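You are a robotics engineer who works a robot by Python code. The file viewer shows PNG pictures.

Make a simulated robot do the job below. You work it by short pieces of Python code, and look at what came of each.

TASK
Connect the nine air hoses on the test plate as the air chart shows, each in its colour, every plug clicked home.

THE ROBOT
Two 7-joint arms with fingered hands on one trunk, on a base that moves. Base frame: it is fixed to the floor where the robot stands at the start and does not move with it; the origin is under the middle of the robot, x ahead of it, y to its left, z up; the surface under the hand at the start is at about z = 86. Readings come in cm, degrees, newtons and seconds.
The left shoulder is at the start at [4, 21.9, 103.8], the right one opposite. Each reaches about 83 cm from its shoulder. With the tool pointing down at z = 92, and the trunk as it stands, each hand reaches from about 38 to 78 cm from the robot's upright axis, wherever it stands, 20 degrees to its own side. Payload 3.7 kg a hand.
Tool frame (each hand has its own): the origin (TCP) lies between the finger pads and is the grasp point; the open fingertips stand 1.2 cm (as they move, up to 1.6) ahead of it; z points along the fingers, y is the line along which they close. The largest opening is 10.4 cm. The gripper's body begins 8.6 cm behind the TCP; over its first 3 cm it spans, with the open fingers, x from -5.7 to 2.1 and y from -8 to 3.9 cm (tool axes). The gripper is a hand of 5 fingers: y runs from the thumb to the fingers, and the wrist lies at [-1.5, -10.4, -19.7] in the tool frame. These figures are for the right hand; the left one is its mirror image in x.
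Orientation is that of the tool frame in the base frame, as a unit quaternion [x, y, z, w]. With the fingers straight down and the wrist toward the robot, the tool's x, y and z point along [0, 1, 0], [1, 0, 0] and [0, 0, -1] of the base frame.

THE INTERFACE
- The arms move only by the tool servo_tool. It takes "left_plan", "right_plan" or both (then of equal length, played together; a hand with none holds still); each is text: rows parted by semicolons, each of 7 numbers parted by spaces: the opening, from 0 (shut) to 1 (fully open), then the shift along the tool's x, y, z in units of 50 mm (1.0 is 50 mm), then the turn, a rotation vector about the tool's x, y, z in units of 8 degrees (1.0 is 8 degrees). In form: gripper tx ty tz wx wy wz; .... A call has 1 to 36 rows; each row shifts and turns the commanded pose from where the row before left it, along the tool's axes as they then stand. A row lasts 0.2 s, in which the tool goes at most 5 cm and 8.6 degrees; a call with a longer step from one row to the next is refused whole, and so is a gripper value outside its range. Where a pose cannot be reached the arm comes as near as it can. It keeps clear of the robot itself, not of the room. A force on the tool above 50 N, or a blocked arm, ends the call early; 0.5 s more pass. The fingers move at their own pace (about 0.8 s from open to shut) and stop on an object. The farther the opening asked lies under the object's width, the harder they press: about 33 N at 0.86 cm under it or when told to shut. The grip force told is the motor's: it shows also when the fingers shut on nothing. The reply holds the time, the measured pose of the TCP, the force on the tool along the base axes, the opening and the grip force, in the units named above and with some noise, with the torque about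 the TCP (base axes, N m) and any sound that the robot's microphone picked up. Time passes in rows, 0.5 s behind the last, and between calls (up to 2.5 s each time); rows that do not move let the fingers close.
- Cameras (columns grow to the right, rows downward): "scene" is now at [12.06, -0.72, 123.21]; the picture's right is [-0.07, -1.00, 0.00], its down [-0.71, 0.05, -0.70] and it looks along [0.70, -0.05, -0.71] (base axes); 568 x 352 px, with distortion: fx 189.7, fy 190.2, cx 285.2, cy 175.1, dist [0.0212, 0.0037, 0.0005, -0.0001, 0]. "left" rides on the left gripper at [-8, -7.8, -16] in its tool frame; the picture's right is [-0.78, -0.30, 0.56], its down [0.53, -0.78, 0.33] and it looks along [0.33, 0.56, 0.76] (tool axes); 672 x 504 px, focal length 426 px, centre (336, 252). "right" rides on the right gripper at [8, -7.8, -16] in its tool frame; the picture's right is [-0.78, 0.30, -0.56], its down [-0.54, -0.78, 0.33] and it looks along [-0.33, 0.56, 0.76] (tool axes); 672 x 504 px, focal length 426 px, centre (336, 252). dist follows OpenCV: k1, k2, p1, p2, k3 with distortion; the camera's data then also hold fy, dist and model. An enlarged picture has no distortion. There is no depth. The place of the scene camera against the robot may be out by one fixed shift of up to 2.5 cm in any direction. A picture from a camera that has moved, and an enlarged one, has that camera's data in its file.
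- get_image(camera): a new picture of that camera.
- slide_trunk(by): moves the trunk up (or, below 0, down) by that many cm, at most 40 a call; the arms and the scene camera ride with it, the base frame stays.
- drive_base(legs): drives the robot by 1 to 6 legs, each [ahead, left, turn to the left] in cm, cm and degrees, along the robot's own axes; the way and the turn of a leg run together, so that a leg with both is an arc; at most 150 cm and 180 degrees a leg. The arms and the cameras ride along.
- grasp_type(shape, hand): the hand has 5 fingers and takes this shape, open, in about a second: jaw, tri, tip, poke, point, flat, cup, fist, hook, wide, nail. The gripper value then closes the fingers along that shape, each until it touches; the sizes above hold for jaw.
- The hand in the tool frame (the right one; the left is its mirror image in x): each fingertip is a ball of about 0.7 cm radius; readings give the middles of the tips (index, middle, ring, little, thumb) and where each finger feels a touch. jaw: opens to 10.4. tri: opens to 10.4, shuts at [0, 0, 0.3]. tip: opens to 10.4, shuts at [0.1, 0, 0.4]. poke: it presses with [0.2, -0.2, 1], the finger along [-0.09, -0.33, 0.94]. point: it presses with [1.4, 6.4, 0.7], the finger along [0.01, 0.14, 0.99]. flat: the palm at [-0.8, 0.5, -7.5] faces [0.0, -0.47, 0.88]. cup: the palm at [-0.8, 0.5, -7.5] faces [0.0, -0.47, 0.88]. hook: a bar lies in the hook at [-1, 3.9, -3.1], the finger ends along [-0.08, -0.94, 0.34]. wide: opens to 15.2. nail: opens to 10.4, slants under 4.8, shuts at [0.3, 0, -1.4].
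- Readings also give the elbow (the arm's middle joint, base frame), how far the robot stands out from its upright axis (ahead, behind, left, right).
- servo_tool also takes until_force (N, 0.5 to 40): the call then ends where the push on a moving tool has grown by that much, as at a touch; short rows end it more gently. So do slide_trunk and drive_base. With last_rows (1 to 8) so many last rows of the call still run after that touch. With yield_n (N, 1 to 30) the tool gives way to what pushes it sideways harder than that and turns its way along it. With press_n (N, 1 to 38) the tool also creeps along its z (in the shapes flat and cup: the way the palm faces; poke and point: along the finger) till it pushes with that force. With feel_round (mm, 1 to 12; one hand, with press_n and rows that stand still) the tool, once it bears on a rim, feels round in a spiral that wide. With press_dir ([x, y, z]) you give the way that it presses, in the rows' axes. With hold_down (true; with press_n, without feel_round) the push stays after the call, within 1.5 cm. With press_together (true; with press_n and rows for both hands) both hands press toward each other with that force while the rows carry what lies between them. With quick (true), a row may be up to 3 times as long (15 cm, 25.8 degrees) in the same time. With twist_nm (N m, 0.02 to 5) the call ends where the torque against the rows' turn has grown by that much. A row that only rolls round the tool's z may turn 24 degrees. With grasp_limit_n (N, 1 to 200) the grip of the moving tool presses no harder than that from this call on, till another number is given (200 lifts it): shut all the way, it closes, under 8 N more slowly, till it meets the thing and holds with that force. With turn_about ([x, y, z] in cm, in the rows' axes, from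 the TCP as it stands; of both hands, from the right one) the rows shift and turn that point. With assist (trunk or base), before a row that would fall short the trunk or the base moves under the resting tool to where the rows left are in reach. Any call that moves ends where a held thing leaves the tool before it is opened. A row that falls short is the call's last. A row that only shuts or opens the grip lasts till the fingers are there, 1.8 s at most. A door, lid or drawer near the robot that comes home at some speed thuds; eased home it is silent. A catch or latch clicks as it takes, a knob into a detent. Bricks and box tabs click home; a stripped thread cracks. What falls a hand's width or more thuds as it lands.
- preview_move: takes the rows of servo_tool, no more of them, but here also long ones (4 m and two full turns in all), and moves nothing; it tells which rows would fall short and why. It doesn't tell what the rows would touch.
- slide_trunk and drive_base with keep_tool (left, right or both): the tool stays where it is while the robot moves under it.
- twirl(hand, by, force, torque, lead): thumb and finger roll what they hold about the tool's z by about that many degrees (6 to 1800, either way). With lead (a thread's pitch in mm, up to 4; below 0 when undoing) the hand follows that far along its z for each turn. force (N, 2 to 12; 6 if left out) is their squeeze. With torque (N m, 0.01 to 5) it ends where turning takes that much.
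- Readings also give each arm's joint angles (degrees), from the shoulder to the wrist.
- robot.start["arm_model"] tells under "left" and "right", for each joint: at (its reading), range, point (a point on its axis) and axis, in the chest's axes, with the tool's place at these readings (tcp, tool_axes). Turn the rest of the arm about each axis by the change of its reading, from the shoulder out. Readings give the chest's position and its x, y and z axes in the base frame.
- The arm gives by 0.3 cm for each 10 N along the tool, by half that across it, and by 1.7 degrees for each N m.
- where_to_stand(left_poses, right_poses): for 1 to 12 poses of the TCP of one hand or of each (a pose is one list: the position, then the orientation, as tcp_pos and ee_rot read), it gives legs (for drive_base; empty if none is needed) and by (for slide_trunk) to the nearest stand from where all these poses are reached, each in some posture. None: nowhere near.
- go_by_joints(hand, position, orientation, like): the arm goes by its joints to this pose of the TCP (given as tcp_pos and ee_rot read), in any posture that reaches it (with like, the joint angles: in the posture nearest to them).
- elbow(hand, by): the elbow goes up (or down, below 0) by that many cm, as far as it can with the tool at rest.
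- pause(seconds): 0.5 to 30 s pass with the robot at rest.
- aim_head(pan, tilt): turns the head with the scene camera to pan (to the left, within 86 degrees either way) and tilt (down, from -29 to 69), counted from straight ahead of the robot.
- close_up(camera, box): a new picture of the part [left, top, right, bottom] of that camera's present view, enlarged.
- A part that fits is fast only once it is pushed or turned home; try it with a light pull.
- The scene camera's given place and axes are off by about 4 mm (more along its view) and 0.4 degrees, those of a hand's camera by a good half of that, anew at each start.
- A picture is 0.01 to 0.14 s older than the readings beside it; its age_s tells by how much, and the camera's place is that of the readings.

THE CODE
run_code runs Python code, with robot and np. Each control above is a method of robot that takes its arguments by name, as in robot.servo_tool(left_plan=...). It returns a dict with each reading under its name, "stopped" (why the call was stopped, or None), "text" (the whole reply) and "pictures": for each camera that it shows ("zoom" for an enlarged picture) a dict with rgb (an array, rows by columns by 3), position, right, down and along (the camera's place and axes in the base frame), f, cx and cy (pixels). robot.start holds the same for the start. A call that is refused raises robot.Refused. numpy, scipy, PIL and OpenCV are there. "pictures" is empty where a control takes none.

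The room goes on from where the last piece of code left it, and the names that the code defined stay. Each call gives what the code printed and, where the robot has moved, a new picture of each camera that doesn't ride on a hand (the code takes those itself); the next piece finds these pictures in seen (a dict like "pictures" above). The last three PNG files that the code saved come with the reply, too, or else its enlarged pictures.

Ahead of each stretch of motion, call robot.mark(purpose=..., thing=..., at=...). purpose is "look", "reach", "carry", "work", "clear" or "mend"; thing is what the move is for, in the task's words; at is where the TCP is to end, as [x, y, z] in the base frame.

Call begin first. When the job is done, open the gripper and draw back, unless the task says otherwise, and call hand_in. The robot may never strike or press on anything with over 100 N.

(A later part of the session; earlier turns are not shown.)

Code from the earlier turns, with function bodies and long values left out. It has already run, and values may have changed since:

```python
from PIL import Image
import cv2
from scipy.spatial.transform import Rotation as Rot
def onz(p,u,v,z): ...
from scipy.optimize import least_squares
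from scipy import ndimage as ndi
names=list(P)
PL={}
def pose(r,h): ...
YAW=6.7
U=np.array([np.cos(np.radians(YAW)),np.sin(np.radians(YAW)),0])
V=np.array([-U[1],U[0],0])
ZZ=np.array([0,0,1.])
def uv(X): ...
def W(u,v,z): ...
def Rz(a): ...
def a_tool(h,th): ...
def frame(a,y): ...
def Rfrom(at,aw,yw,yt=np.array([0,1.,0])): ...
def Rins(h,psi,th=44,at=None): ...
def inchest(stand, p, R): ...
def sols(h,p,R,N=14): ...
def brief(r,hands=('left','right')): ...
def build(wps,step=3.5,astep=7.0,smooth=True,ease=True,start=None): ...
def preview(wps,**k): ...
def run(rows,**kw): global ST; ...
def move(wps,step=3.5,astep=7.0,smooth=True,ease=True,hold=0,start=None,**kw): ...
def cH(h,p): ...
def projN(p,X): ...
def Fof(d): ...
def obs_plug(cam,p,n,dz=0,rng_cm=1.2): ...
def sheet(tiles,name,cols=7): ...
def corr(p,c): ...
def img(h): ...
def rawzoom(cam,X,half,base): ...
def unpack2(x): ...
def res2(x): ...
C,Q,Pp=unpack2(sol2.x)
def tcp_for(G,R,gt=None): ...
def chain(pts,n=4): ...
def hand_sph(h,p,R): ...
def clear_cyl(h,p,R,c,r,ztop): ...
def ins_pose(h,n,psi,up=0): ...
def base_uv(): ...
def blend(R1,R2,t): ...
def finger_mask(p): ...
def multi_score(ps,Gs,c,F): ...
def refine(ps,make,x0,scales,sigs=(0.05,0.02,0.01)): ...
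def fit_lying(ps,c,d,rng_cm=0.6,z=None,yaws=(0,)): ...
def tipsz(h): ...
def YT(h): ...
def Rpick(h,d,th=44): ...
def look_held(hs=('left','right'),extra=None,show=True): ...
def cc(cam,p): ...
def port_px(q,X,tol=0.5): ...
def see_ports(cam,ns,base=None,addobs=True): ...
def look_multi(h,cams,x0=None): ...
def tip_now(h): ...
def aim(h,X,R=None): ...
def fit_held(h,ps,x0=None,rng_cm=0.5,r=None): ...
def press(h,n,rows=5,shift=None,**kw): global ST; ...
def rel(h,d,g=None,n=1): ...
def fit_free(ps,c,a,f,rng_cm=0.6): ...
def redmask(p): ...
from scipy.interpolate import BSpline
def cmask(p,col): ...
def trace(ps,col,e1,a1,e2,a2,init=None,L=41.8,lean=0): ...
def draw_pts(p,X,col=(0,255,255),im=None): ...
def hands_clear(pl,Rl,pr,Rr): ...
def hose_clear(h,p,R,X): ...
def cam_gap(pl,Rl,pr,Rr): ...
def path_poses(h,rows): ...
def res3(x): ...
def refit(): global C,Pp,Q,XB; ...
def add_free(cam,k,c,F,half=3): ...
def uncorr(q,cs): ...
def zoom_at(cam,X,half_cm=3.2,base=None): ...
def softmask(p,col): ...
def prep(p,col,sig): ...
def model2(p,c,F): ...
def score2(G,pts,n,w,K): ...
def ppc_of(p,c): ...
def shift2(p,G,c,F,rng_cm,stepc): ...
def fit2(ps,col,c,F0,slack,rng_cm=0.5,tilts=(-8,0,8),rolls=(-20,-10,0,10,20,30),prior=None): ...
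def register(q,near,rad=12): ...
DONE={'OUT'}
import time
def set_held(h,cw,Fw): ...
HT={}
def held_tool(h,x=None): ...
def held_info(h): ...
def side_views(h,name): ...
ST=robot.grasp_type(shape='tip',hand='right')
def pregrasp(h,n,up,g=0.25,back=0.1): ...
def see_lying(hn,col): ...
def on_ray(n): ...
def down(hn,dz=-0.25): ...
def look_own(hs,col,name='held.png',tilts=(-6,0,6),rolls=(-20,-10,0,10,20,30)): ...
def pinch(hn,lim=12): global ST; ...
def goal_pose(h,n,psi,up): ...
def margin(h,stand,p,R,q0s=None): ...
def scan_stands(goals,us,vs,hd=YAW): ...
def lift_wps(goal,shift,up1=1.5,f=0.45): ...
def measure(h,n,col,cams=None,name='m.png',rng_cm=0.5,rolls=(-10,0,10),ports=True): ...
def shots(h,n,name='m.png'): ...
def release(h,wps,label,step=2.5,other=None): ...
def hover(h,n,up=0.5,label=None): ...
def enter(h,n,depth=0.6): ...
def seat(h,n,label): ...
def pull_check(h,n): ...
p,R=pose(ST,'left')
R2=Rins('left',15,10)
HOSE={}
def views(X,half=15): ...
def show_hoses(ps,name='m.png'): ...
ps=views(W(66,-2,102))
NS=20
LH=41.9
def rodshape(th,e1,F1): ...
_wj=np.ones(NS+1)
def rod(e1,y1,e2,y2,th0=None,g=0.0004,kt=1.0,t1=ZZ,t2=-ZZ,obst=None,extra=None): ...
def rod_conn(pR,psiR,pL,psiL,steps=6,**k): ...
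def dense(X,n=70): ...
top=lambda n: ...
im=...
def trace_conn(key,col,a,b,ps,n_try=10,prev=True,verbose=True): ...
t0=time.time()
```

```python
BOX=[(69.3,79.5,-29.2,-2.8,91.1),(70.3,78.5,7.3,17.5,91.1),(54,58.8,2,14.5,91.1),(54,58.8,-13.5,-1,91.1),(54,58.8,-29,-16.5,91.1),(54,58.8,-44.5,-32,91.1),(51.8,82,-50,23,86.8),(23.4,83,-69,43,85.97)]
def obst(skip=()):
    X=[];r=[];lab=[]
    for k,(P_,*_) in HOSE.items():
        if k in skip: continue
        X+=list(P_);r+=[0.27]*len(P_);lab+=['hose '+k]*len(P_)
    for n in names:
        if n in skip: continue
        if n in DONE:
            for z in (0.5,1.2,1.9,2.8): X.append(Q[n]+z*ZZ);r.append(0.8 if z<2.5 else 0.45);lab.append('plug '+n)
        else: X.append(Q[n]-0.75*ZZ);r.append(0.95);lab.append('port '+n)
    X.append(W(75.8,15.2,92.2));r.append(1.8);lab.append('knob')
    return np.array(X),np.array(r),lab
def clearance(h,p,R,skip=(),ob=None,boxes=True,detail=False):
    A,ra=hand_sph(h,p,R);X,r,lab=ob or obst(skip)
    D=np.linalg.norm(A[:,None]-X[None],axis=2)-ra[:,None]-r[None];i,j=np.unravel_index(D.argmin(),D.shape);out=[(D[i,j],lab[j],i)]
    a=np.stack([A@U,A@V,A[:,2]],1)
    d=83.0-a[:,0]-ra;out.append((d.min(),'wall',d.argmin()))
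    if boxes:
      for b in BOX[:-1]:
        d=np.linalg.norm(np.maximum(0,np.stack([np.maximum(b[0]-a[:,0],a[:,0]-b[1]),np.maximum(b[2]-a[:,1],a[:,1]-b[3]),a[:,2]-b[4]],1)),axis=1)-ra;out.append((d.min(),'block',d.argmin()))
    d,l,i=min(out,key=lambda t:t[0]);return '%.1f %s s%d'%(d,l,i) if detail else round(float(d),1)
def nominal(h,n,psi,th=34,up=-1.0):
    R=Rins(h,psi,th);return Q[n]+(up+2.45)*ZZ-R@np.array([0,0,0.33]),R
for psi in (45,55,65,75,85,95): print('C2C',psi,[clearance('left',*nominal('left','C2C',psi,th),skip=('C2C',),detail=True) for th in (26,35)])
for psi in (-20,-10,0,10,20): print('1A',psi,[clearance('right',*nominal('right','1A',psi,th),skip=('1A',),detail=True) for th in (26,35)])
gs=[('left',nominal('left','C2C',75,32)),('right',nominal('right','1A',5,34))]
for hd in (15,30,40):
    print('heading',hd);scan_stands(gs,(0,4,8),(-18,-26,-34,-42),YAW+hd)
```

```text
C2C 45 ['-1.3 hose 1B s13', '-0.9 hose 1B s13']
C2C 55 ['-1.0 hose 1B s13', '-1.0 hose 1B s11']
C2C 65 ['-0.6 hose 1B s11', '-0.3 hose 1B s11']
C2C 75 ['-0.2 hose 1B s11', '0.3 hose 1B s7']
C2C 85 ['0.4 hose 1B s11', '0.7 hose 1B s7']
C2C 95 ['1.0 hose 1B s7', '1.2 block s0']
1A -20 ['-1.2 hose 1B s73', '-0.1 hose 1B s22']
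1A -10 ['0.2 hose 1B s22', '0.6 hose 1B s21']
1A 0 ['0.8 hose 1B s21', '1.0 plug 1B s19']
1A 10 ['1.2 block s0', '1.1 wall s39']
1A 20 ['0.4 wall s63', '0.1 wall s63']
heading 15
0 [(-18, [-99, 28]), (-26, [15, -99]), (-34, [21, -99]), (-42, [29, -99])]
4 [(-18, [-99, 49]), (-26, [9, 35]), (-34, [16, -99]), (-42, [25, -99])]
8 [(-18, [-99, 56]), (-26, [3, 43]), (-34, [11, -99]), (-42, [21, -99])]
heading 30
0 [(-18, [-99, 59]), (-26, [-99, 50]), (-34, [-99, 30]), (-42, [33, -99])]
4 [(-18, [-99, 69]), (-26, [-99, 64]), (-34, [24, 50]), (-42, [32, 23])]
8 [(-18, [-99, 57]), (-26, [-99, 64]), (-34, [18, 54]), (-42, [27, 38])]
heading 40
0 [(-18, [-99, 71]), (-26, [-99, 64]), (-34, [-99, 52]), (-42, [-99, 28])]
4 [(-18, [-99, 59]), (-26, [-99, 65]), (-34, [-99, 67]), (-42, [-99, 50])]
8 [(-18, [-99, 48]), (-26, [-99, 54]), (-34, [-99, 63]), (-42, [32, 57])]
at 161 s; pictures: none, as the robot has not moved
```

```python
def leg_to(fr,to):
    x,y,a=fr;d=Rz(-a)@(W(to[0],to[1],0)-np.array([x,y,0]));hd=to[2] if len(to)>2 else YAW;t=np.radians(hd-a)
    if abs(t)>1e-4: d=np.linalg.solve(np.array([[np.sin(t),-(1-np.cos(t))],[1-np.cos(t),np.sin(t)]])/t,d[:2])
    return [round(float(d[0]),2),round(float(d[1]),2),round(float(hd-a),2)],(*W(to[0],to[1],0)[:2],hd)
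def leg_pose(fr,leg,s):
    t=np.radians(leg[2])*s;d=np.array(leg[:2])*s
    if abs(t)>1e-5: d=np.array([[np.sin(t),-(1-np.cos(t))],[1-np.cos(t),np.sin(t)]])/t@d
    e=Rz(fr[2])@np.r_[d,0];return (fr[0]+e[0],fr[1]+e[1],fr[2]+leg[2]*s)
def ride(pR,fr,to):
    Rd=Rz(to[2]-fr[2]);return Rd@(pR[0]-np.array([fr[0],fr[1],0]))+np.array([to[0],to[1],0]),Rd@pR[1]
def st3(s): return (*W(s[0],s[1],0)[:2],s[2] if len(s)>2 else YAW)
def drive_check(stands,poses=None,skip=(),n=6):
    b0=tuple(ST['robot x, y, heading']);fr=b0;poses=poses or {h:pose(ST,h) for h in ('left','right')};ob=obst(skip);out={h:[] for h in poses}
    for s in stands:
        leg,to=leg_to(fr,s)
        for k in range(1,n+1):
            for h in poses: out[h].append(clearance(h,*ride(poses[h],b0,leg_pose(fr,leg,k/n)),ob=ob))
        fr=to
    print('drive clearance',out);return min(min(v) for v in out.values())
def drive(stands,**kw):
    global ST
    fr=tuple(ST['robot x, y, heading']);legs=[]
    for s in stands: leg,fr=leg_to(fr,s);legs.append(leg)
    ST=robot.drive_base(legs=legs,**kw);brief(ST);print('  base uv',base_uv());return ST
def path_check(wp,skip=(),**k):
    rows=build(wp,**k);ob=obst(skip);m=99
    for h in rows:
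        cl=[clearance(h,p,R,ob=ob) for p,R in path_poses(h,rows[h])];print(h,'path clearance',cl);m=min(m,min(cl))
    return m
def approach(hn,g=0.23,up=2.5,rise=2):
    wp={h:[pregrasp(h,n,up,g=g)] for h,n in hn.items()}
    wp={h:[(pose(ST,h)[0]*0.3+0.7*wp[h][0][0]+rise*ZZ,blend(pose(ST,h)[1],wp[h][0][1],0.65),g)]+wp[h] for h in wp}
    r=preview({h:wp[h]+[pregrasp(h,n,0)] for h,n in hn.items()})
    return wp,('every row is in reach' in r['text']) and path_check(wp,step=3)>0.3
hn={'left':'b2L','right':'b2R'}
if drive_check([(-10,-5),(-13,11.4)])>1:
    robot.mark(purpose='reach',thing='blue hose plugs',at=PL['b2R'][0].round(1).tolist())
    drive([(-10,-5),(-13,11.4)])
    wp,ok=approach(hn)
    if ok:
        move(wp,step=3,astep=7);see_lying(hn,'b')
```

```text
drive clearance {'left': [7.9, 9.0, 10.3, 11.7, 13.1, 14.7, 15.5, 16.2, 16.6, 17.2, 18.3, 19.6], 'right': [4.5, 3.9, 3.6, 3.5, 3.5, 3.8, 2.4, 1.7, 2.1, 3.0, 4.1, 5.5]}
t 163.4 stopped: None | base [-14.37, 10.32, 6.6] chest z 117.39
  left uvz [34.36 31.2  97.62] F [-0.5, 0.4, 0.6] T [0.02, -0.03, -0.03] w 2.58 gf 0.1 q [76, 57, -74, 125, 50, -83, 86]
  right uvz [46.34  5.22 99.14] F [0.0, -0.7, -0.4] T [-0.04, 0.0, -0.04] w 2.43 gf 0.0 q [69, 36, -63, 91, 64, -58, 63]
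  base uv [-13.07  11.93   0.  ]
15 rows: every row is in reach
left fingertips at the last pose, as now bent (base frame): [[41.6, 39.0, 86.7], [39.5, 35.1, 90.3], [39.1, 35.3, 92.0], [38.9, 35.4, 93.4], [37.6, 38.4, 86.5]]
right fingertips at the last pose, as now bent (base frame): [[47.6, -6.1, 86.8], [44.4, -2.9, 90.4], [44.1, -3.3, 92.1], [43.9, -3.5, 93.5], [43.5, -6.6, 86.6]]
left path clearance [19.6, 18.9, 18.2, 17.4, 16.8, 16.1, 15.4, 14.7, 13.9, 13.0, 11.9, 10.8, 9.6, 8.6, 8.1]
right path clearance [5.7, 5.7, 5.7, 5.7, 5.8, 5.9, 6.0, 6.2, 6.3, 6.3, 5.8, 5.3, 5.0, 4.9, 4.7]
t 166.7 stopped: None | base [-14.37, 10.31, 6.6] chest z 117.18
  left uvz [43.78 33.59 89.43] F [0.5, -0.5, -0.3] T [0.01, 0.02, -0.01] w 2.46 gf 0.0 q [80, 21, -105, 87, 24, -103, 55]
  right uvz [ 44.59 -11.44  89.46] F [-1.2, -0.5, -0.6] T [0.0, 0.03, 0.01] w 2.3 gf 0.1 q [79, 24, -104, 88, 22, -100, 52]
  >> left joints allow a turn about the tool's z of: [120.0, -70.0]
  >> right joints allow a turn about the tool's z of: [90.0, -120.0]
   err left [ 0.08 -0.19  0.04] deg 0.4
   err right [ 0.27 -0.19  0.07] deg 0.1
left b2L was [43.68 34.16 86.68] on table [43.72 33.93 86.69] yaw 96.1 (was 98.0) 0.66 | free [44.07 34.83 86.42] [-0.02  1.    0.02] [7.1]
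right b2R was [ 44.32 -11.63  86.68] on table [ 44.24 -11.6   86.69] yaw -81.6 (was -81.8) 0.52 | free [ 44.75 -12.74  86.37] [-0.03 -1.    0.04] [5.9]
at 167 s; pictures: scene, m.png
```

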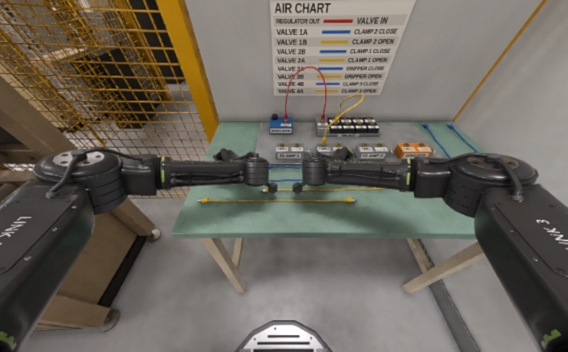

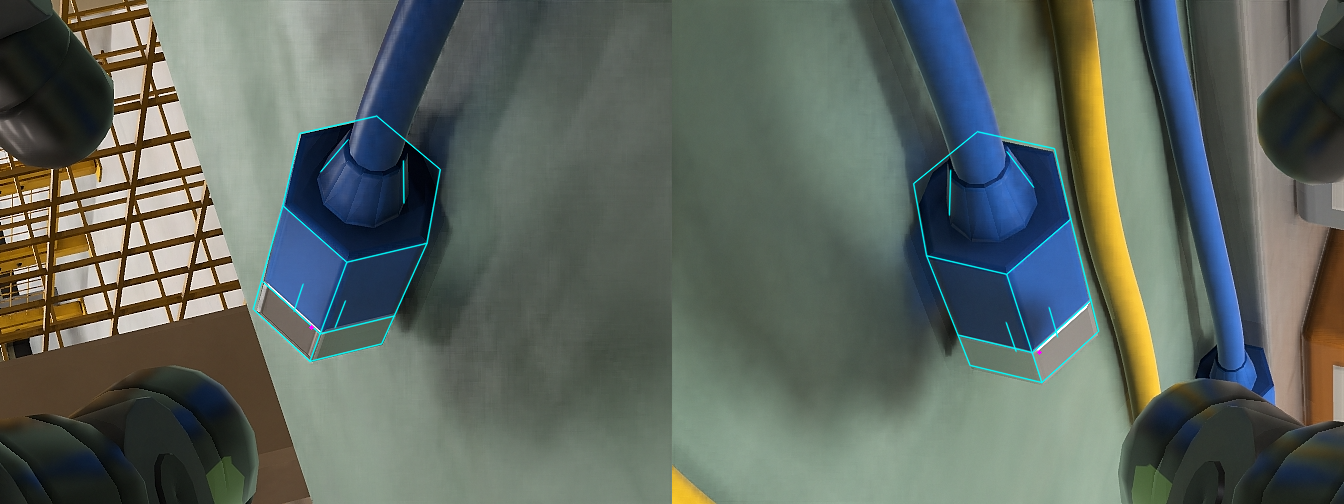

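```python
def grab(hn,col,label,at):
    down(hn)
    if ST['stopped']: return False
    fz={h:ST[h+'_force'][2] for h in hn}
    low={h:-0.15 for h in hn if fz[h]<1.6 and h+'_touch' not in ST}
    if low:
        print('lower',low);run({h:rel(h,low.get(h,0)*ZZ)+rel(h,0*ZZ) for h in hn})
    pinch(hn)
    wp={h:[(pose(ST,h)[0]+ZZ*2.2-0.3*PL[n][1],None,0)] for h,n in hn.items()}
    robot.mark(purpose='carry',thing=label,at=np.round(at,1).tolist())
    move(wp,step=0.9)
    if ST['stopped']: return False
    look_own(list(hn),col);return True
grab(hn,'b','blue hose for VALVE 1A and CLAMP 2 CLOSE',Q['1A']+1.5*ZZ)
```

```text
b2L [43.8  34.12 86.63]
b2R [ 44.25 -11.63  86.68]
t 168.4 stopped: None | base [-14.37, 10.31, 6.6] chest z 117.11
  left uvz [44.02 33.56 86.76] F [0.3, -0.3, 7.5] T [0.06, 0.09, -0.04] w 2.55 gf 0.1 q [78, 21, -107, 85, 23, -100, 57]
  right uvz [ 44.2  -11.12  86.94] F [-0.4, -0.3, 5.5] T [-0.07, 0.09, 0.02] w 2.67 gf 1.3 q [76, 23, -104, 86, 20, -99, 54]
  >> left_touch: [[-0.38, 2.14, 1.21], -, -, -, [0.0, -2.26, 1.19]]
  >> right_touch: [[0.25, 2.05, 1.19], -, -, -, [0.04, -2.22, 1.19]]
  >> left joints allow a turn about the tool's z of: [120.0, -80.0]
  >> right joints allow a turn about the tool's z of: [80.0, -120.0]
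   err left [ 0.2  -0.17  0.17] deg 0.4
   err right [-0.05  0.12  0.3 ] deg 0.1
left [[ 0.05  1.92  0.41]
 [ 0.36 -2.    0.2 ]] [[45.94 33.94 86.69]
 [42.01 33.92 86.8 ]]
right [[ 0.02  1.86  0.4 ]
 [-0.38 -1.95  0.18]] [[ 46.08 -11.38  86.8 ]
 [ 42.26 -11.55  87.02]]
t 169.3 stopped: None | base [-14.37, 10.31, 6.6] chest z 117.11
  left uvz [43.95 33.63 86.93] F [1.6, -0.9, 7.5] T [0.05, -0.04, -0.03] w 0.19 gf 10.7 q [78, 20, -107, 85, 23, -100, 57]
  right uvz [ 44.21 -11.14  86.95] F [-0.3, -0.3, 4.5] T [-0.04, -0.03, -0.05] w 1.95 gf 11.9 q [76, 23, -104, 86, 19, -99, 54]
  >> left_touch: [[-0.19, 1.48, 1.06], -, -, -, [0.15, -1.26, 0.83]]
  >> right_touch: [[0.21, 1.03, 0.38], -, -, -, [0.0, -0.94, 0.28]]
  >> left joints allow a turn about the tool's z of: [120.0, -80.0]
  >> right joints allow a turn about the tool's z of: [80.0, -120.0]
left [[0.01, 1.17, 0.68], [0.37, -1.58, 0.34]]
right [[0.11, 1.27, 0.24], [-0.18, -1.31, 0.08]]
t 170.6 stopped: None | base [-14.37, 10.31, 6.6] chest z 117.49
  left uvz [44.   33.39 88.61] F [-0.9, 0.4, -0.7] T [-0.03, 0.0, -0.01] w 0.52 gf 5.4 q [80, 21, -106, 87, 24, -102, 56]
  right uvz [ 44.08 -10.88  88.94] F [0.2, 0.4, -1.4] T [-0.03, 0.03, -0.01] w 1.42 gf 6.0 q [78, 23, -104, 88, 21, -101, 53]
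  >> left_touch: [[0.06, 0.51, 0.47], -, -, -, [-0.07, -0.85, 0.41]]
  >> right_touch: [[0.08, 0.82, 0.37], -, -, -, [0.08, -0.72, 0.39]]
  >> left joints allow a turn about the tool's z of: [120.0, -80.0]
  >> right joints allow a turn about the tool's z of: [90.0, -120.0]
   err left [ 0.04  0.06 -0.52] 
   err right [-0.12 -0.03 -0.21] 
left theta 34 side -2 | n-off plug 0.18 tips [0.37 0.03] | along 0.24 y -0.12 roll -8 [4.2]
right theta 38 side 0 | n-off plug 0.52 tips [0.3  0.15] | along 0.22 y 0.15 roll 8 [4.7]
at 171 s; pictures: scene, held.png
```

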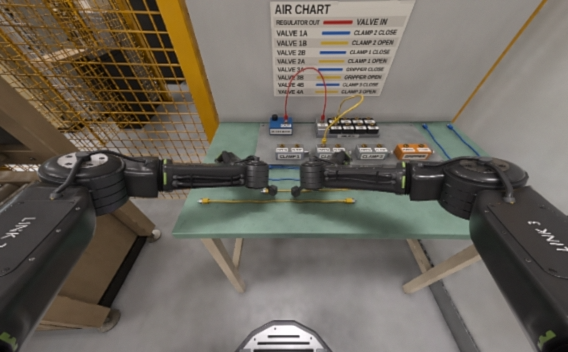

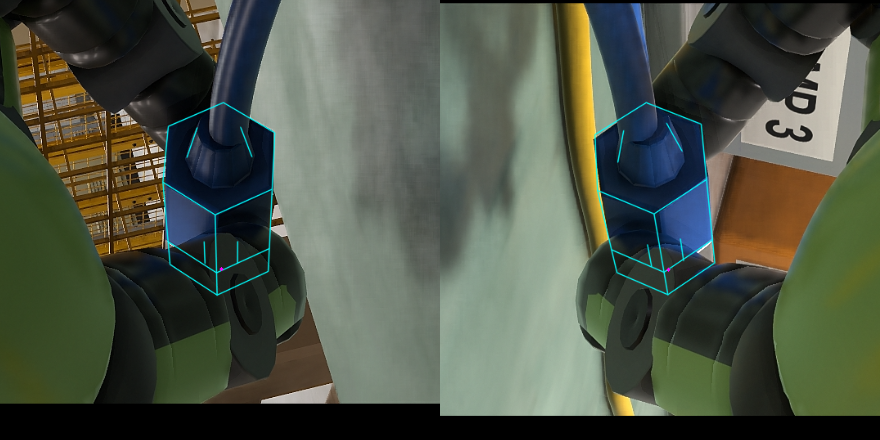

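```python
def rel_pose(h,stand3,ahead,left,z,psi_rel):
    c,F=HT[h];Rb=Rz(stand3[2]);R=Rfrom(F[:,0],-ZZ,Rb@Rz(psi_rel)@np.array([1.,0,0]))
    return np.array([stand3[0],stand3[1],0])+Rb@np.array([ahead,left,z])-R@c,R
b0=tuple(ST['robot x, y, heading']);stand=(4,-36,YAW+30)
carry={'right':rel_pose('right',b0,53,-14,99,-15),'left':rel_pose('left',b0,47,8,98,30)}
wp=lift_wps(carry,np.zeros(3))
r=preview(wp,step=2.5,astep=6.5);path_check(wp)
drive_check([stand],carry,n=10)
arr={h:ride(carry[h],b0,st3(stand)) for h in carry}
gR=goal_pose('right','1A',5,2.0);gL=goal_pose('left','C2C',75,3.0);gL=(gL[0]-5*U,gL[1])
wp2={'right':[(gR[0]+W(-7,-7.5,1.5),blend(arr['right'][1],gR[1],0.8),0),(gR[0]+W(0,-2.5,0.7),gR[1],0),(*gR,0)],
     'left':[(arr['left'][0]*0.45+gL[0]*0.55,blend(arr['left'][1],gL[1],0.6),0),(arr['left'][0]*0.1+gL[0]*0.9,gL[1],0),(*gL,0)]}
rows=build(wp2,start=arr)
for h in rows:
    p,R=arr[h];cl=[]
    for r_ in rows[h]:
        p=p+R@np.array(r_[1:4])*5;R=R@Rot.from_rotvec(np.radians(np.array(r_[4:])*8)).as_matrix();cl.append(clearance(h,p,R))
    print(h,cl)
# reach of the last poses, tested from here by shifting them into the present stand
back=lambda w:(*ride(w[:2],st3(stand),b0),0)
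r=preview({h:wp[h]+[back(w) for w in wp2[h]]+[back(goal_pose(h,n,ps_,-1.2))] for h,n,ps_ in (('right','1A',5),('left','C2C',82))})
```

```text
17 rows: every row is in reach
left fingertips at the last pose, as now bent (base frame): [[32.3, 24.2, 98.3], [28.5, 26.7, 102.9], [27.3, 28.0, 102.6], [26.4, 28.9, 102.4], [30.1, 22.9, 98.2]]
right fingertips at the last pose, as now bent (base frame): [[41.1, 2.2, 99.1], [38.9, -2.1, 103.5], [38.5, -3.9, 103.0], [38.2, -5.1, 102.7], [38.4, 2.4, 99.1]]
right path clearance [5.4, 6.0, 6.9, 7.8, 8.0, 7.9, 8.0, 8.3, 8.6, 9.0, 9.4, 9.8, 10.2, 10.7, 11.0, 11.2]
left path clearance [8.2, 9.5, 10.6, 11.7, 12.6, 13.5, 14.4, 14.9, 15.2, 15.7, 16.3, 17.0, 17.7, 18.5, 19.1, 19.4]
drive clearance {'right': [9.8, 8.7, 7.9, 7.4, 7.2, 7.3, 7.6, 7.3, 6.8, 7.1], 'left': [19.4, 18.9, 18.6, 18.3, 17.9, 17.3, 16.6, 15.8, 14.7, 13.1]}
right [6.9, 6.9, 7.1, 6.0, 5.2, 4.2, 2.2, 1.4, 1.4]
left [12.4, 11.0, 9.6, 8.2, 6.9, 5.6, 4.4, 3.4, 3.0]
25 rows: every row is in reach
left fingertips at the last pose, as now bent (base frame): [[45.7, 14.6, 93.0], [41.2, 15.6, 97.6], [39.6, 16.3, 97.3], [38.5, 16.8, 97.1], [44.1, 12.6, 93.0]]
right fingertips at the last pose, as now bent (base frame): [[63.5, 3.9, 92.9], [60.6, 0.0, 97.2], [59.9, -1.6, 96.7], [59.4, -2.8, 96.4], [60.9, 4.5, 92.8]]
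at 171 s; pictures: scene
```

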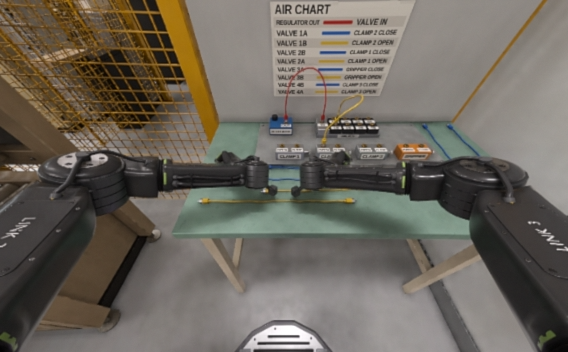

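```python
robot.mark(purpose='carry',thing='blue hose to VALVE 1A',at=gR[0].round(1).tolist())
move(wp,step=2.7,astep=7)
if not ST['stopped']:
    drive([stand])
    if not ST['stopped']:
        move(wp2,step=2.7,astep=7)
        if not ST['stopped']:
            T1=measure('right','1A','b');T2=measure('left','C2C','b',name='m2.png')
```

```text
t 174.9 stopped: None | base [-14.37, 10.31, 6.6] chest z 117.27
  right uvz [39.74 -2.61 99.42] F [0.0, -0.1, -0.3] T [0.0, -0.01, 0.01] w 1.19 gf 6.2 q [62, 56, -62, 117, 49, -58, 91]
  left uvz [33.85 20.1  98.68] F [0.5, 0.3, 0.0] T [0.02, 0.03, -0.03] w 0.64 gf 5.2 q [64, 43, -70, 132, 28, -90, 119]
  >> left_touch: [[-0.03, 0.58, 0.46], -, -, -, [-0.01, -0.94, 0.45]]
  >> right_touch: [[0.11, 0.65, 0.37], -, -, -, [0.01, -0.87, 0.31]]
  >> left joints allow a turn about the tool's z of: [360.0, -60.0]
  >> right joints allow a turn about the tool's z of: [110.0, -30.0]
   err right [ 0.11  0.03 -0.11] deg 0.3
   err left [-0.09  0.06  0.09] deg 0.6
t 178.5 stopped: None | base [7.89, -35.33, 36.6] chest z 117.31
  left uvz [40.2  -5.35 98.57] F [-0.1, 0.6, -0.7] T [-0.03, -0.04, -0.02] w 0.7 gf 4.7 q [64, 43, -70, 132, 28, -90, 119]
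  right uvz [ 56.72 -21.97  99.3 ] F [-0.6, -0.3, -0.1] T [-0.03, 0.02, -0.03] w 1.22 gf 5.5 q [62, 56, -62, 117, 49, -58, 91]
  >> left_touch: [[-0.02, 0.62, 0.4], -, -, -, [0.03, -0.87, 0.44]]
  >> right_touch: [[0.24, 0.66, 0.35], -, -, -, [0.13, -0.85, 0.39]]
  base uv [  3.71 -36.01   0.  ]
t 181.2 stopped: stopped in row 10 (right hand): the held thing left the tool; the commanded pose is now the measured one | base [7.89, -35.33, 36.6] chest z 117.11
  right uvz [ 74.97 -15.24  97.47] F [1.5, 0.0, 0.3] T [-0.03, 0.04, 0.03] w 0.0 gf 2.2 q [70, 33, -62, 67, 54, -49, 70]
  left uvz [49.98 -8.54 97.66] F [0.2, -0.5, 0.1] T [0.0, 0.0, -0.03] w 0.7 gf 5.4 q [68, 19, -74, 110, 21, -102, 127]
  >> left_touch: [[-0.05, 0.58, 0.4], -, -, -, [0.0, -0.85, 0.37]]
  >> left joints allow a turn about the tool's z of: [360.0, -60.0]
  >> right joints allow a turn about the tool's z of: [60.0, -30.0]
  >> stopped in row 10 (right hand): the held thing left the tool; the commanded pose is now the measured one
   err right [-1.68 -3.83  1.02] deg 0.9
   err left [-2.06  0.51  0.15] deg 1.6
at 181 s; pictures: scene
```

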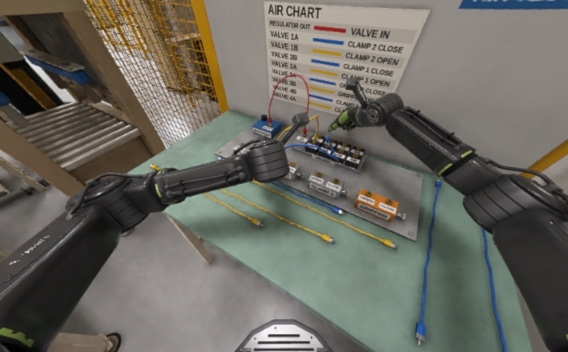

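```python
bs={k:img(k) for k in ('left','right','scene')}
a=zoom_at('scene',W(66,-16,95),11,bs['scene'])
Image.fromarray(cv2.resize(np.asarray(a['rgb']),None,fx=2,fy=2,interpolation=cv2.INTER_CUBIC)).save('m.png')
Image.fromarray(np.hstack([bs['left']['rgb'],bs['right']['rgb']])).save('m2.png')
```

```text
at 181 s; pictures: m.png, m2.png
```

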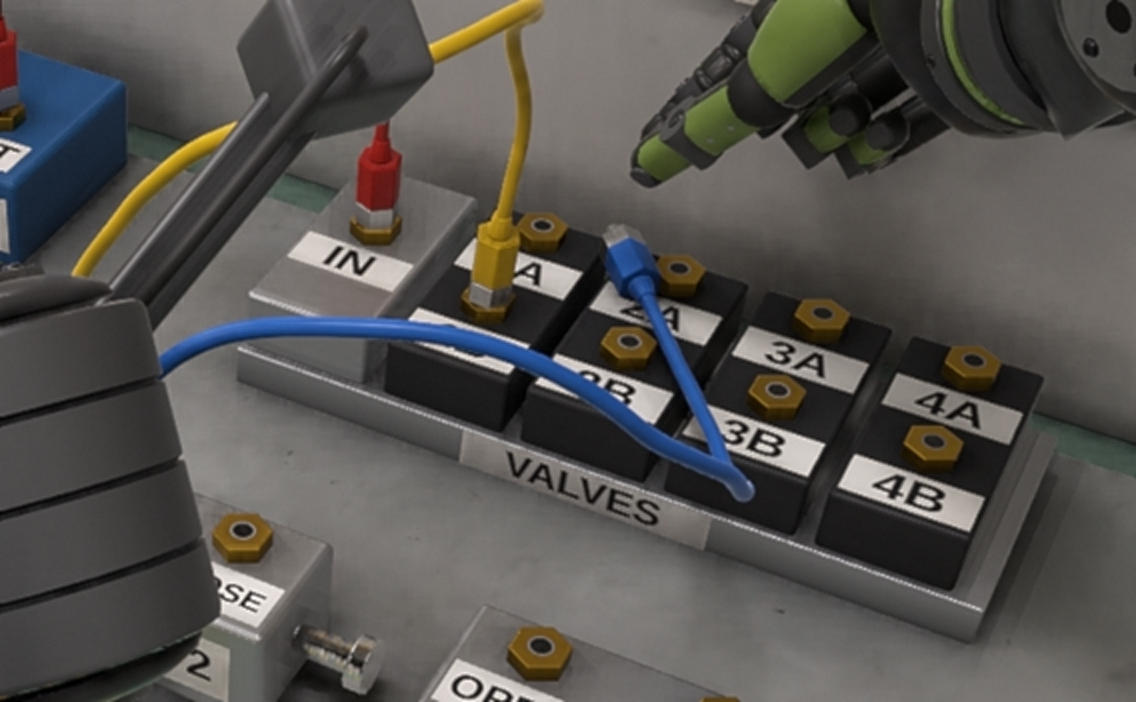

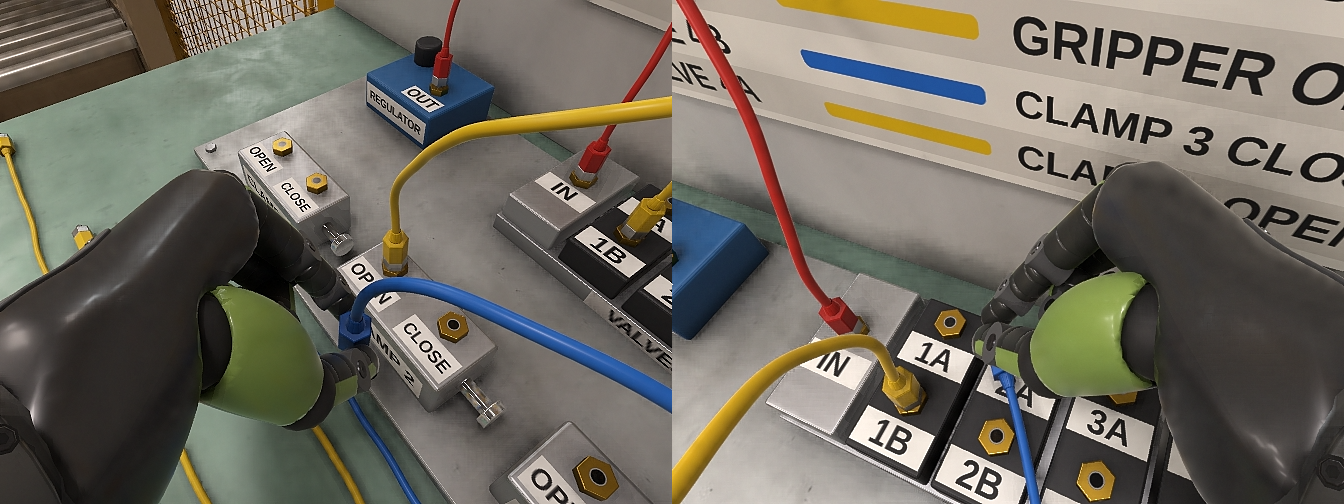

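```python
c0=onz(a,315,130,91.85);print(uv(c0))
qs=[zoom_at('scene',c0,3,bs['scene']),zoom_at('right',c0,3,bs['right']),zoom_at('left',c0,3,bs['left'])];qs=[q for q in qs if q is not None]
d0=onz(a,307,114,91.85)-onz(a,324,148,91.85);d0/=np.linalg.norm(d0);print(uv(d0))
c,F,ss,T,_=fit2(qs,'b',c0,Fof(d0),[0]+[0.1]*(len(qs)-1),0.6,tilts=(-15,0,15));print(uv(c),uv(F[:,0]),uv(F[:,1]),ss)
sheet(T,'m.png',3)
d=F[:,0].copy()
for th in (36,50,65):
    y=np.cross(ZZ,d);R=Rfrom(a_tool('right',th),d,y,YT('right'));p=tcp_for(c,R)
    print(th,clearance('right',p,R,detail=True),[(round(m),q.round().astype(int).tolist()) for m,q in sols('right',*inchest((3.7,-36,36.6,117.2),p,R))[:3]])
```

```text
[ 76.26 -14.43  91.85]
[0.79 0.62 0.  ]
[ 76.07 -14.48  91.79] [ 0.8   0.6  -0.02] [-0.6   0.8   0.02] [5.7, 1.3]
36 -0.7 port 2A s16 [(44, [66, 28, -60, 46, 116, -44, -126]), (44, [65, 28, -58, 46, 114, -45, -126]), (44, [71, 30, -73, 46, -50, 40, 50])]
50 -0.7 port 2A s16 [(21, [76, 18, -63, 23, 115, -61, -123]), (21, [72, 14, -36, 23, 88, -66, -122]), (21, [76, 18, -64, 23, 117, -60, -123])]
65 -0.7 port 2A s16 []
at 181 s; pictures: m.png
```

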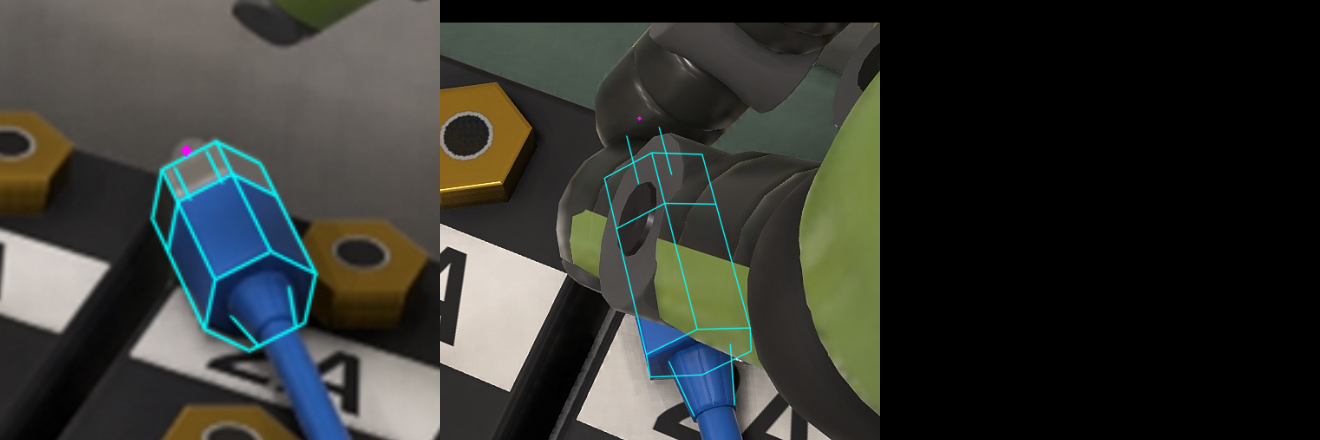

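```python
pl,Rl=pose(ST,'left');pr,Rr=pose(ST,'right')
Rl2=Rz(-15)@Rl
wp={'left':[(pl+W(0,0,10),Rl,0),(pl+W(-2,-1,20),blend(Rl,Rl2,0.6),0),(pl+W(-4,-1,26),Rl2,0)],
    'right':[(pr+W(-1,-7,3),Rr,0.25),(W(66,-32,101),Rr,0.25),(W(59,-35,100),Rr,0.25)]}
r=preview(wp,step=2.2);m=path_check(wp,step=2.2)
if 'every row is in reach' in r['text'] and m>0.5:
    robot.mark(purpose='mend',thing='blue hose, to let its loose plug hang free',at=wp['left'][-1][0].round(1).tolist())
    move(wp,step=2.2,hold=3)
    bs={k:img(k) for k in ('left','right','scene')}
    a=zoom_at('scene',W(56,-20,106),20,bs['scene'])
    Image.fromarray(cv2.resize(np.asarray(a['rgb']),None,fx=2,fy=2,interpolation=cv2.INTER_CUBIC)).save('m.png')
    Image.fromarray(np.hstack([bs['left']['rgb'],bs['right']['rgb']])).save('m2.png')
```

```text
16 rows: every row is in reach
left fingertips at the last pose, as now bent (base frame): [[47.5, -3.2, 123.5], [42.9, -2.6, 128.0], [41.3, -2.2, 127.7], [40.1, -1.7, 127.4], [46.2, -5.3, 123.4]]
right fingertips at the last pose, as now bent (base frame): [[63.0, -27.4, 99.8], [63.2, -31.5, 103.2], [63.1, -33.4, 102.8], [63.3, -34.6, 102.6], [62.0, -27.8, 99.8]]
left path clearance [4.5, 3.9, 3.6, 3.6, 3.8, 4.5, 5.6, 6.7, 8.0, 9.4, 10.8, 12.4, 14.0, 15.6, 16.8, 17.4]
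right path clearance [3.1, 3.3, 3.5, 3.8, 4.1, 5.0, 6.3, 7.6, 8.1, 8.7, 9.0, 9.6, 8.8, 7.8, 7.3, 7.2]
t 185.1 stopped: stopped in row 16 (right hand): the arm was blocked; the commanded pose is now the measured one | base [8.5, -35.29, 36.7] chest z 116.91
  left uvz [ 46.2   -8.81 122.46] F [0.0, 0.8, 0.0] T [-0.01, 0.04, 0.02] w 0.7 gf 4.7 q [102, 24, -63, 108, 60, -104, 113]
  right uvz [ 60.27 -33.46 100.2 ] F [-0.3, 0.5, -0.2] T [-0.03, -0.01, -0.04] w 2.73 gf 0.0 q [55, 77, -55, 122, 57, -50, 89]
  >> left_touch: [[-0.24, 0.67, 0.37], -, -, -, [0.08, -0.68, 0.27]]
  >> left joints allow a turn about the tool's z of: [250.0, -80.0]
  >> right joints allow a turn about the tool's z of: [110.0, -30.0]
  >> the right forearm leant on something, up to 35 N
  >> stops so far: 1
  >> stopped in row 16 (right hand): the arm was blocked; the commanded pose is now the measured one
   err left [ 0.22  0.73 -1.2 ] deg 1.4
   err right [1.27 1.54 0.2 ] deg 0.3
at 187 s; pictures: scene, m.png, m2.png
```

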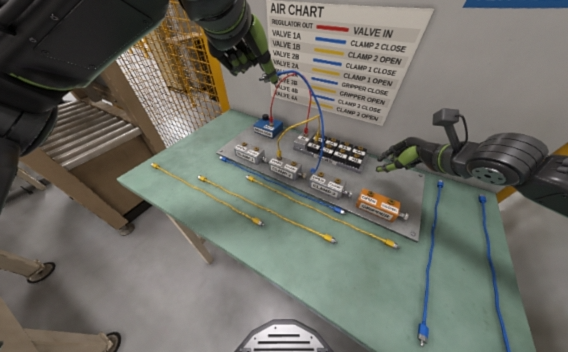

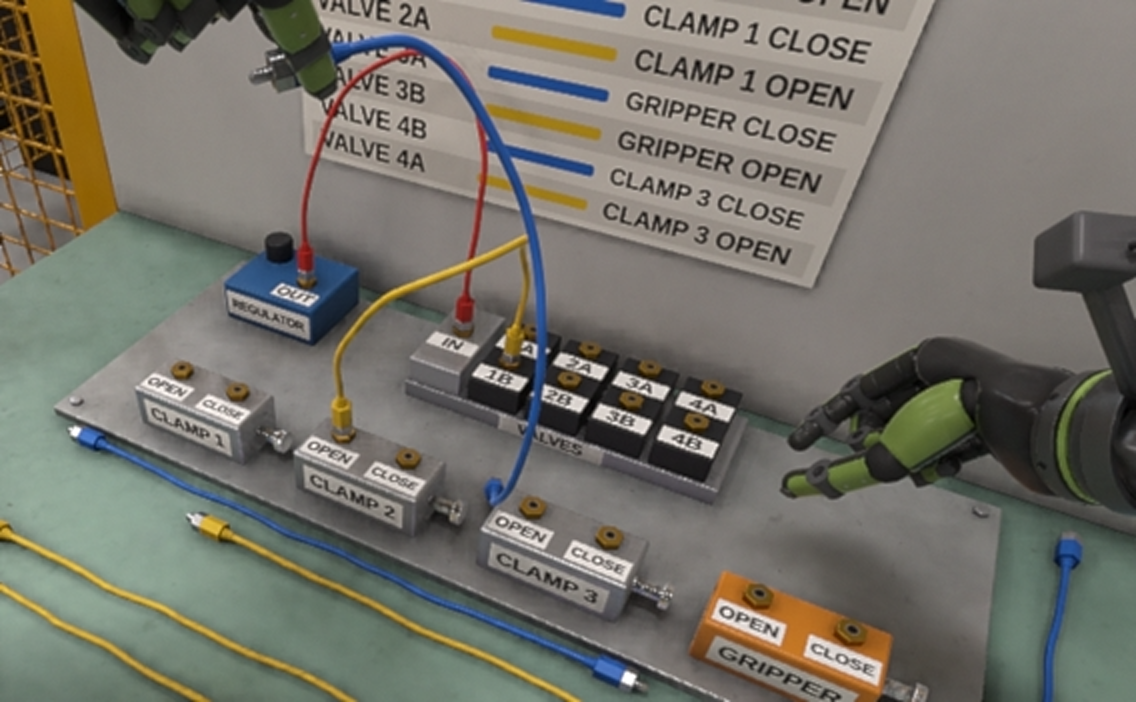

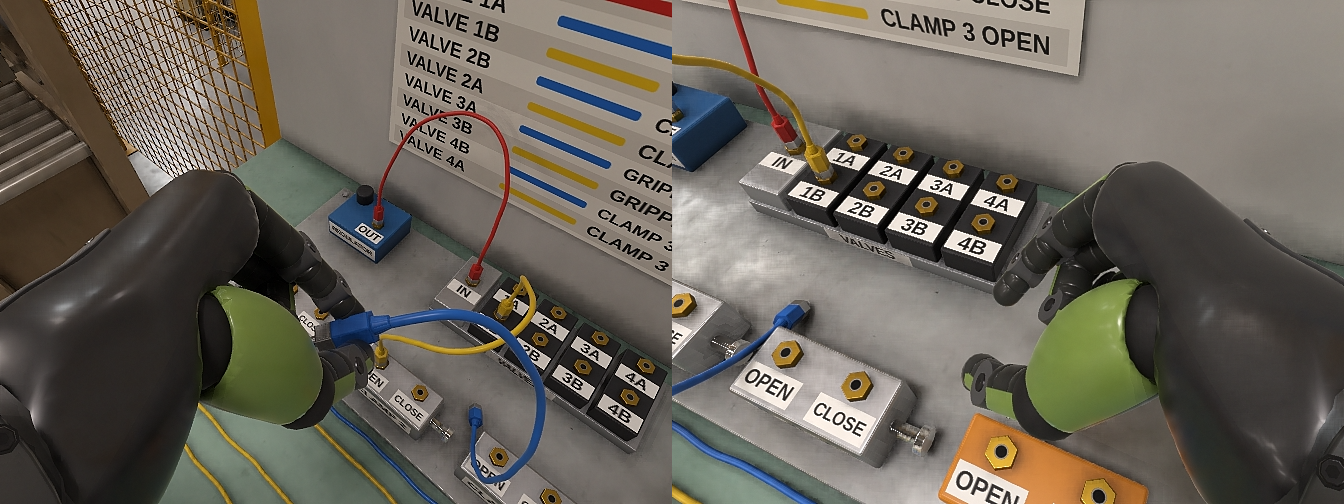

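```python
print(ST['text'])
print('elbow',uv(np.array(ST['right_elbow'])))
robot.mark(purpose='look',thing='what the right forearm touched',at=pose(ST,'right')[0].round(1).tolist())
ST=robot.aim_head(pan=-70,tilt=35)
SR=img('scene')
Image.fromarray(cv2.resize(np.asarray(SR['rgb']),None,fx=2.5,fy=2.5,interpolation=cv2.INTER_CUBIC)).save('m.png')
```

```text
time_s: 185.1
left_tcp_pos: [46.91, -3.36, 122.46]
left_ee_rot: [0.201, 0.935, -0.04, 0.289]
left_force: [0.0, 0.8, 0.0]
left_ft_torque: [-0.01, 0.04, 0.02]
left_grip_width: 0.7
left_gripper_force: 4.7
left_shape: tip
left_fingertips: [[-0.13, 0.93, 0.33], [0.92, -0.18, -5.85], [2.46, -0.45, -6.54], [3.79, -0.6, -6.96], [0.2, -1.07, 0.24]]
left_touch: [[-0.24, 0.67, 0.37], -, -, -, [0.08, -0.68, 0.27]]
left_joint angles: [102.0, 24.1, -62.7, 107.6, 59.7, -103.5, 113.0]
left_elbow: [14.54, 10.71, 124.01]
right_tcp_pos: [63.76, -26.2, 100.2]
right_ee_rot: [0.591, 0.737, 0.203, -0.259]
right_force: [-0.3, 0.5, -0.2]
right_ft_torque: [-0.03, -0.01, -0.04]
right_grip_width: 2.73
right_gripper_force: 0.0
right_shape: tip
right_fingertips: [[0.0, 1.9, 0.35], [-0.97, -0.33, -4.71], [-2.46, -0.82, -5.52], [-3.56, -0.8, -6.17], [0.0, -2.02, 0.25]]
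right_joint angles: [55.0, 77.0, -55.2, 121.7, 56.9, -49.6, 88.9]
right_elbow: [49.0, -70.73, 112.74]
left joints allow a turn about the tool's z of: [250.0, -80.0]
right joints allow a turn about the tool's z of: [110.0, -30.0]
the right forearm leant on something, up to 35 N
trunk travel left (down, up): [-40.9, 6.3]
robot x, y, heading: [8.5, -35.29, 36.7]
stands out: [54.0, 33.8, 40.5, 59.3]
chest position: [8.27, -35.07, 116.91]
chest axes: [[0.801, 0.5987, -0.0034], [-0.5987, 0.8009, -0.0024], [0.0013, 0.0039, 1.0]]
head pan, tilt: [0.0, 45.9]
stops so far: 1
stopped in row 16 (right hand): the arm was blocked; the commanded pose is now the measured one
elbow [ 40.41 -75.96 112.74]
at 189 s; pictures: scene, m.png
```

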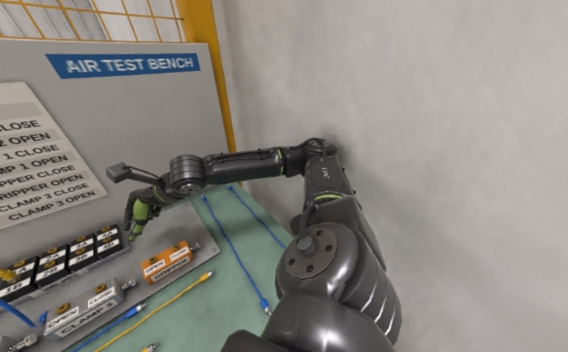

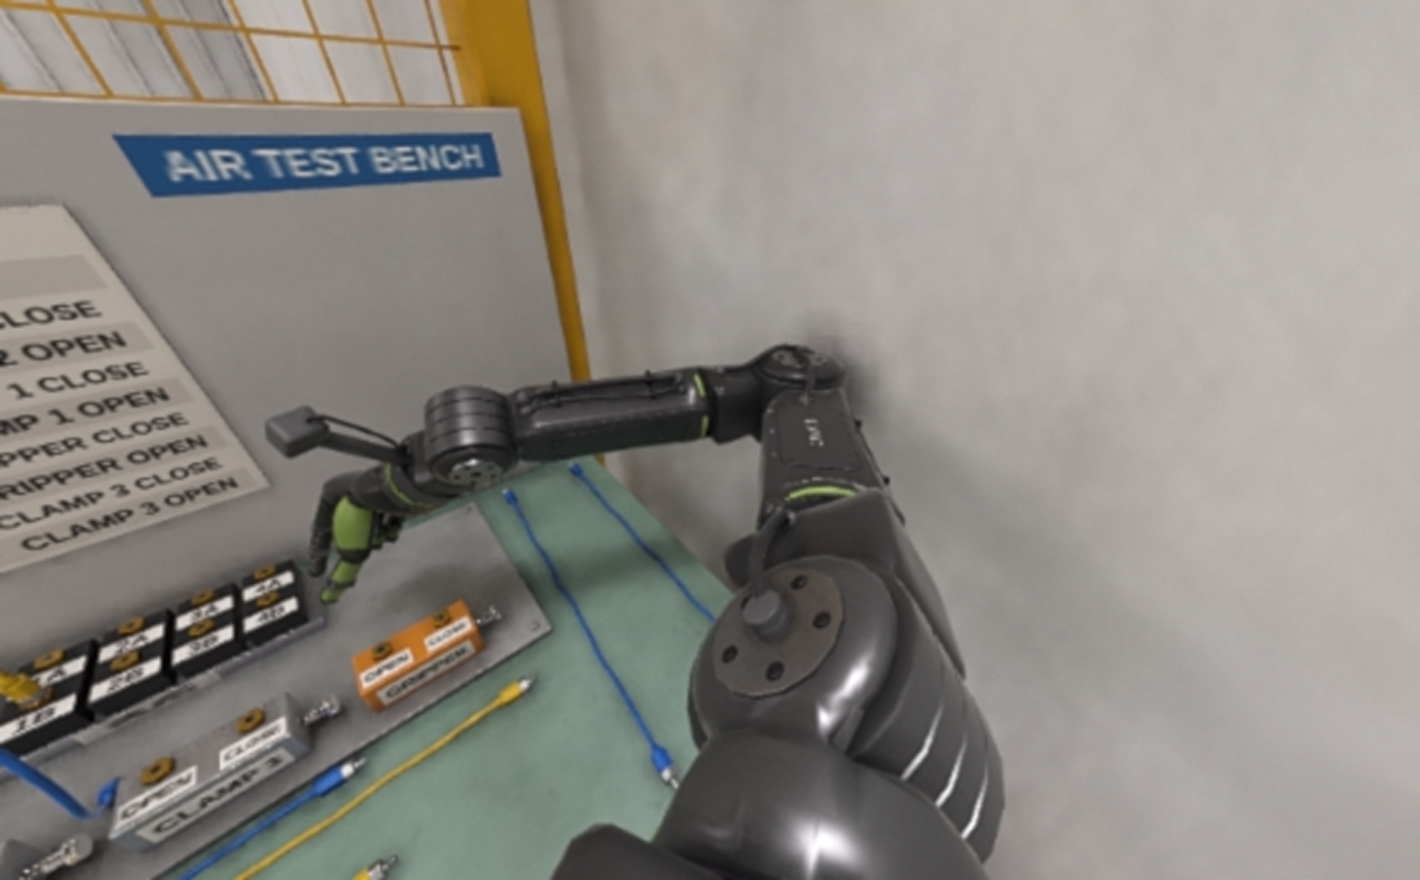

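```python
robot.mark(purpose='look',thing='blue hose',at=pose(ST,'right')[0].round(1).tolist())
ST=robot.aim_head(pan=-8,tilt=42)
print(ST['text'].count('leant'),uv(np.array(ST['right_elbow'])))
p,R=pose(ST,'left');bs={k:img(k) for k in ('left','scene')}
qs=[zoom_at('left',p,3.2,bs['left']),zoom_at('scene',p,3.5,bs['scene'])]
F0=R@frame(a_tool('left',105),np.array([0,1.,0]))
c,F,ss,T,_=fit2(qs,'b',p+R@np.array([0,0,0.3]),F0,[0,0.15],0.7,tilts=(-20,-10,0,10,20));set_held('left',c,F)
f=HT['left'][1];print(ss,held_info('left'),HT['left'][0],'roll',(np.degrees(np.arctan2(-f[1,2],f[1,1]))+30)%60-30,uv(F[:,0]))
sheet(T,'m.png',2)
```

```text
1 [ 40.41 -75.96 112.74]
[6.6, 0.3] theta 114 side 8 | n-off plug 0.98 tips [0.28 0.33] | along 0.34 y 0.38 [0.51 0.38 0.84] roll -27.355751672248886 [-0.76  0.62 -0.17]
at 190 s; pictures: scene, m.png
```

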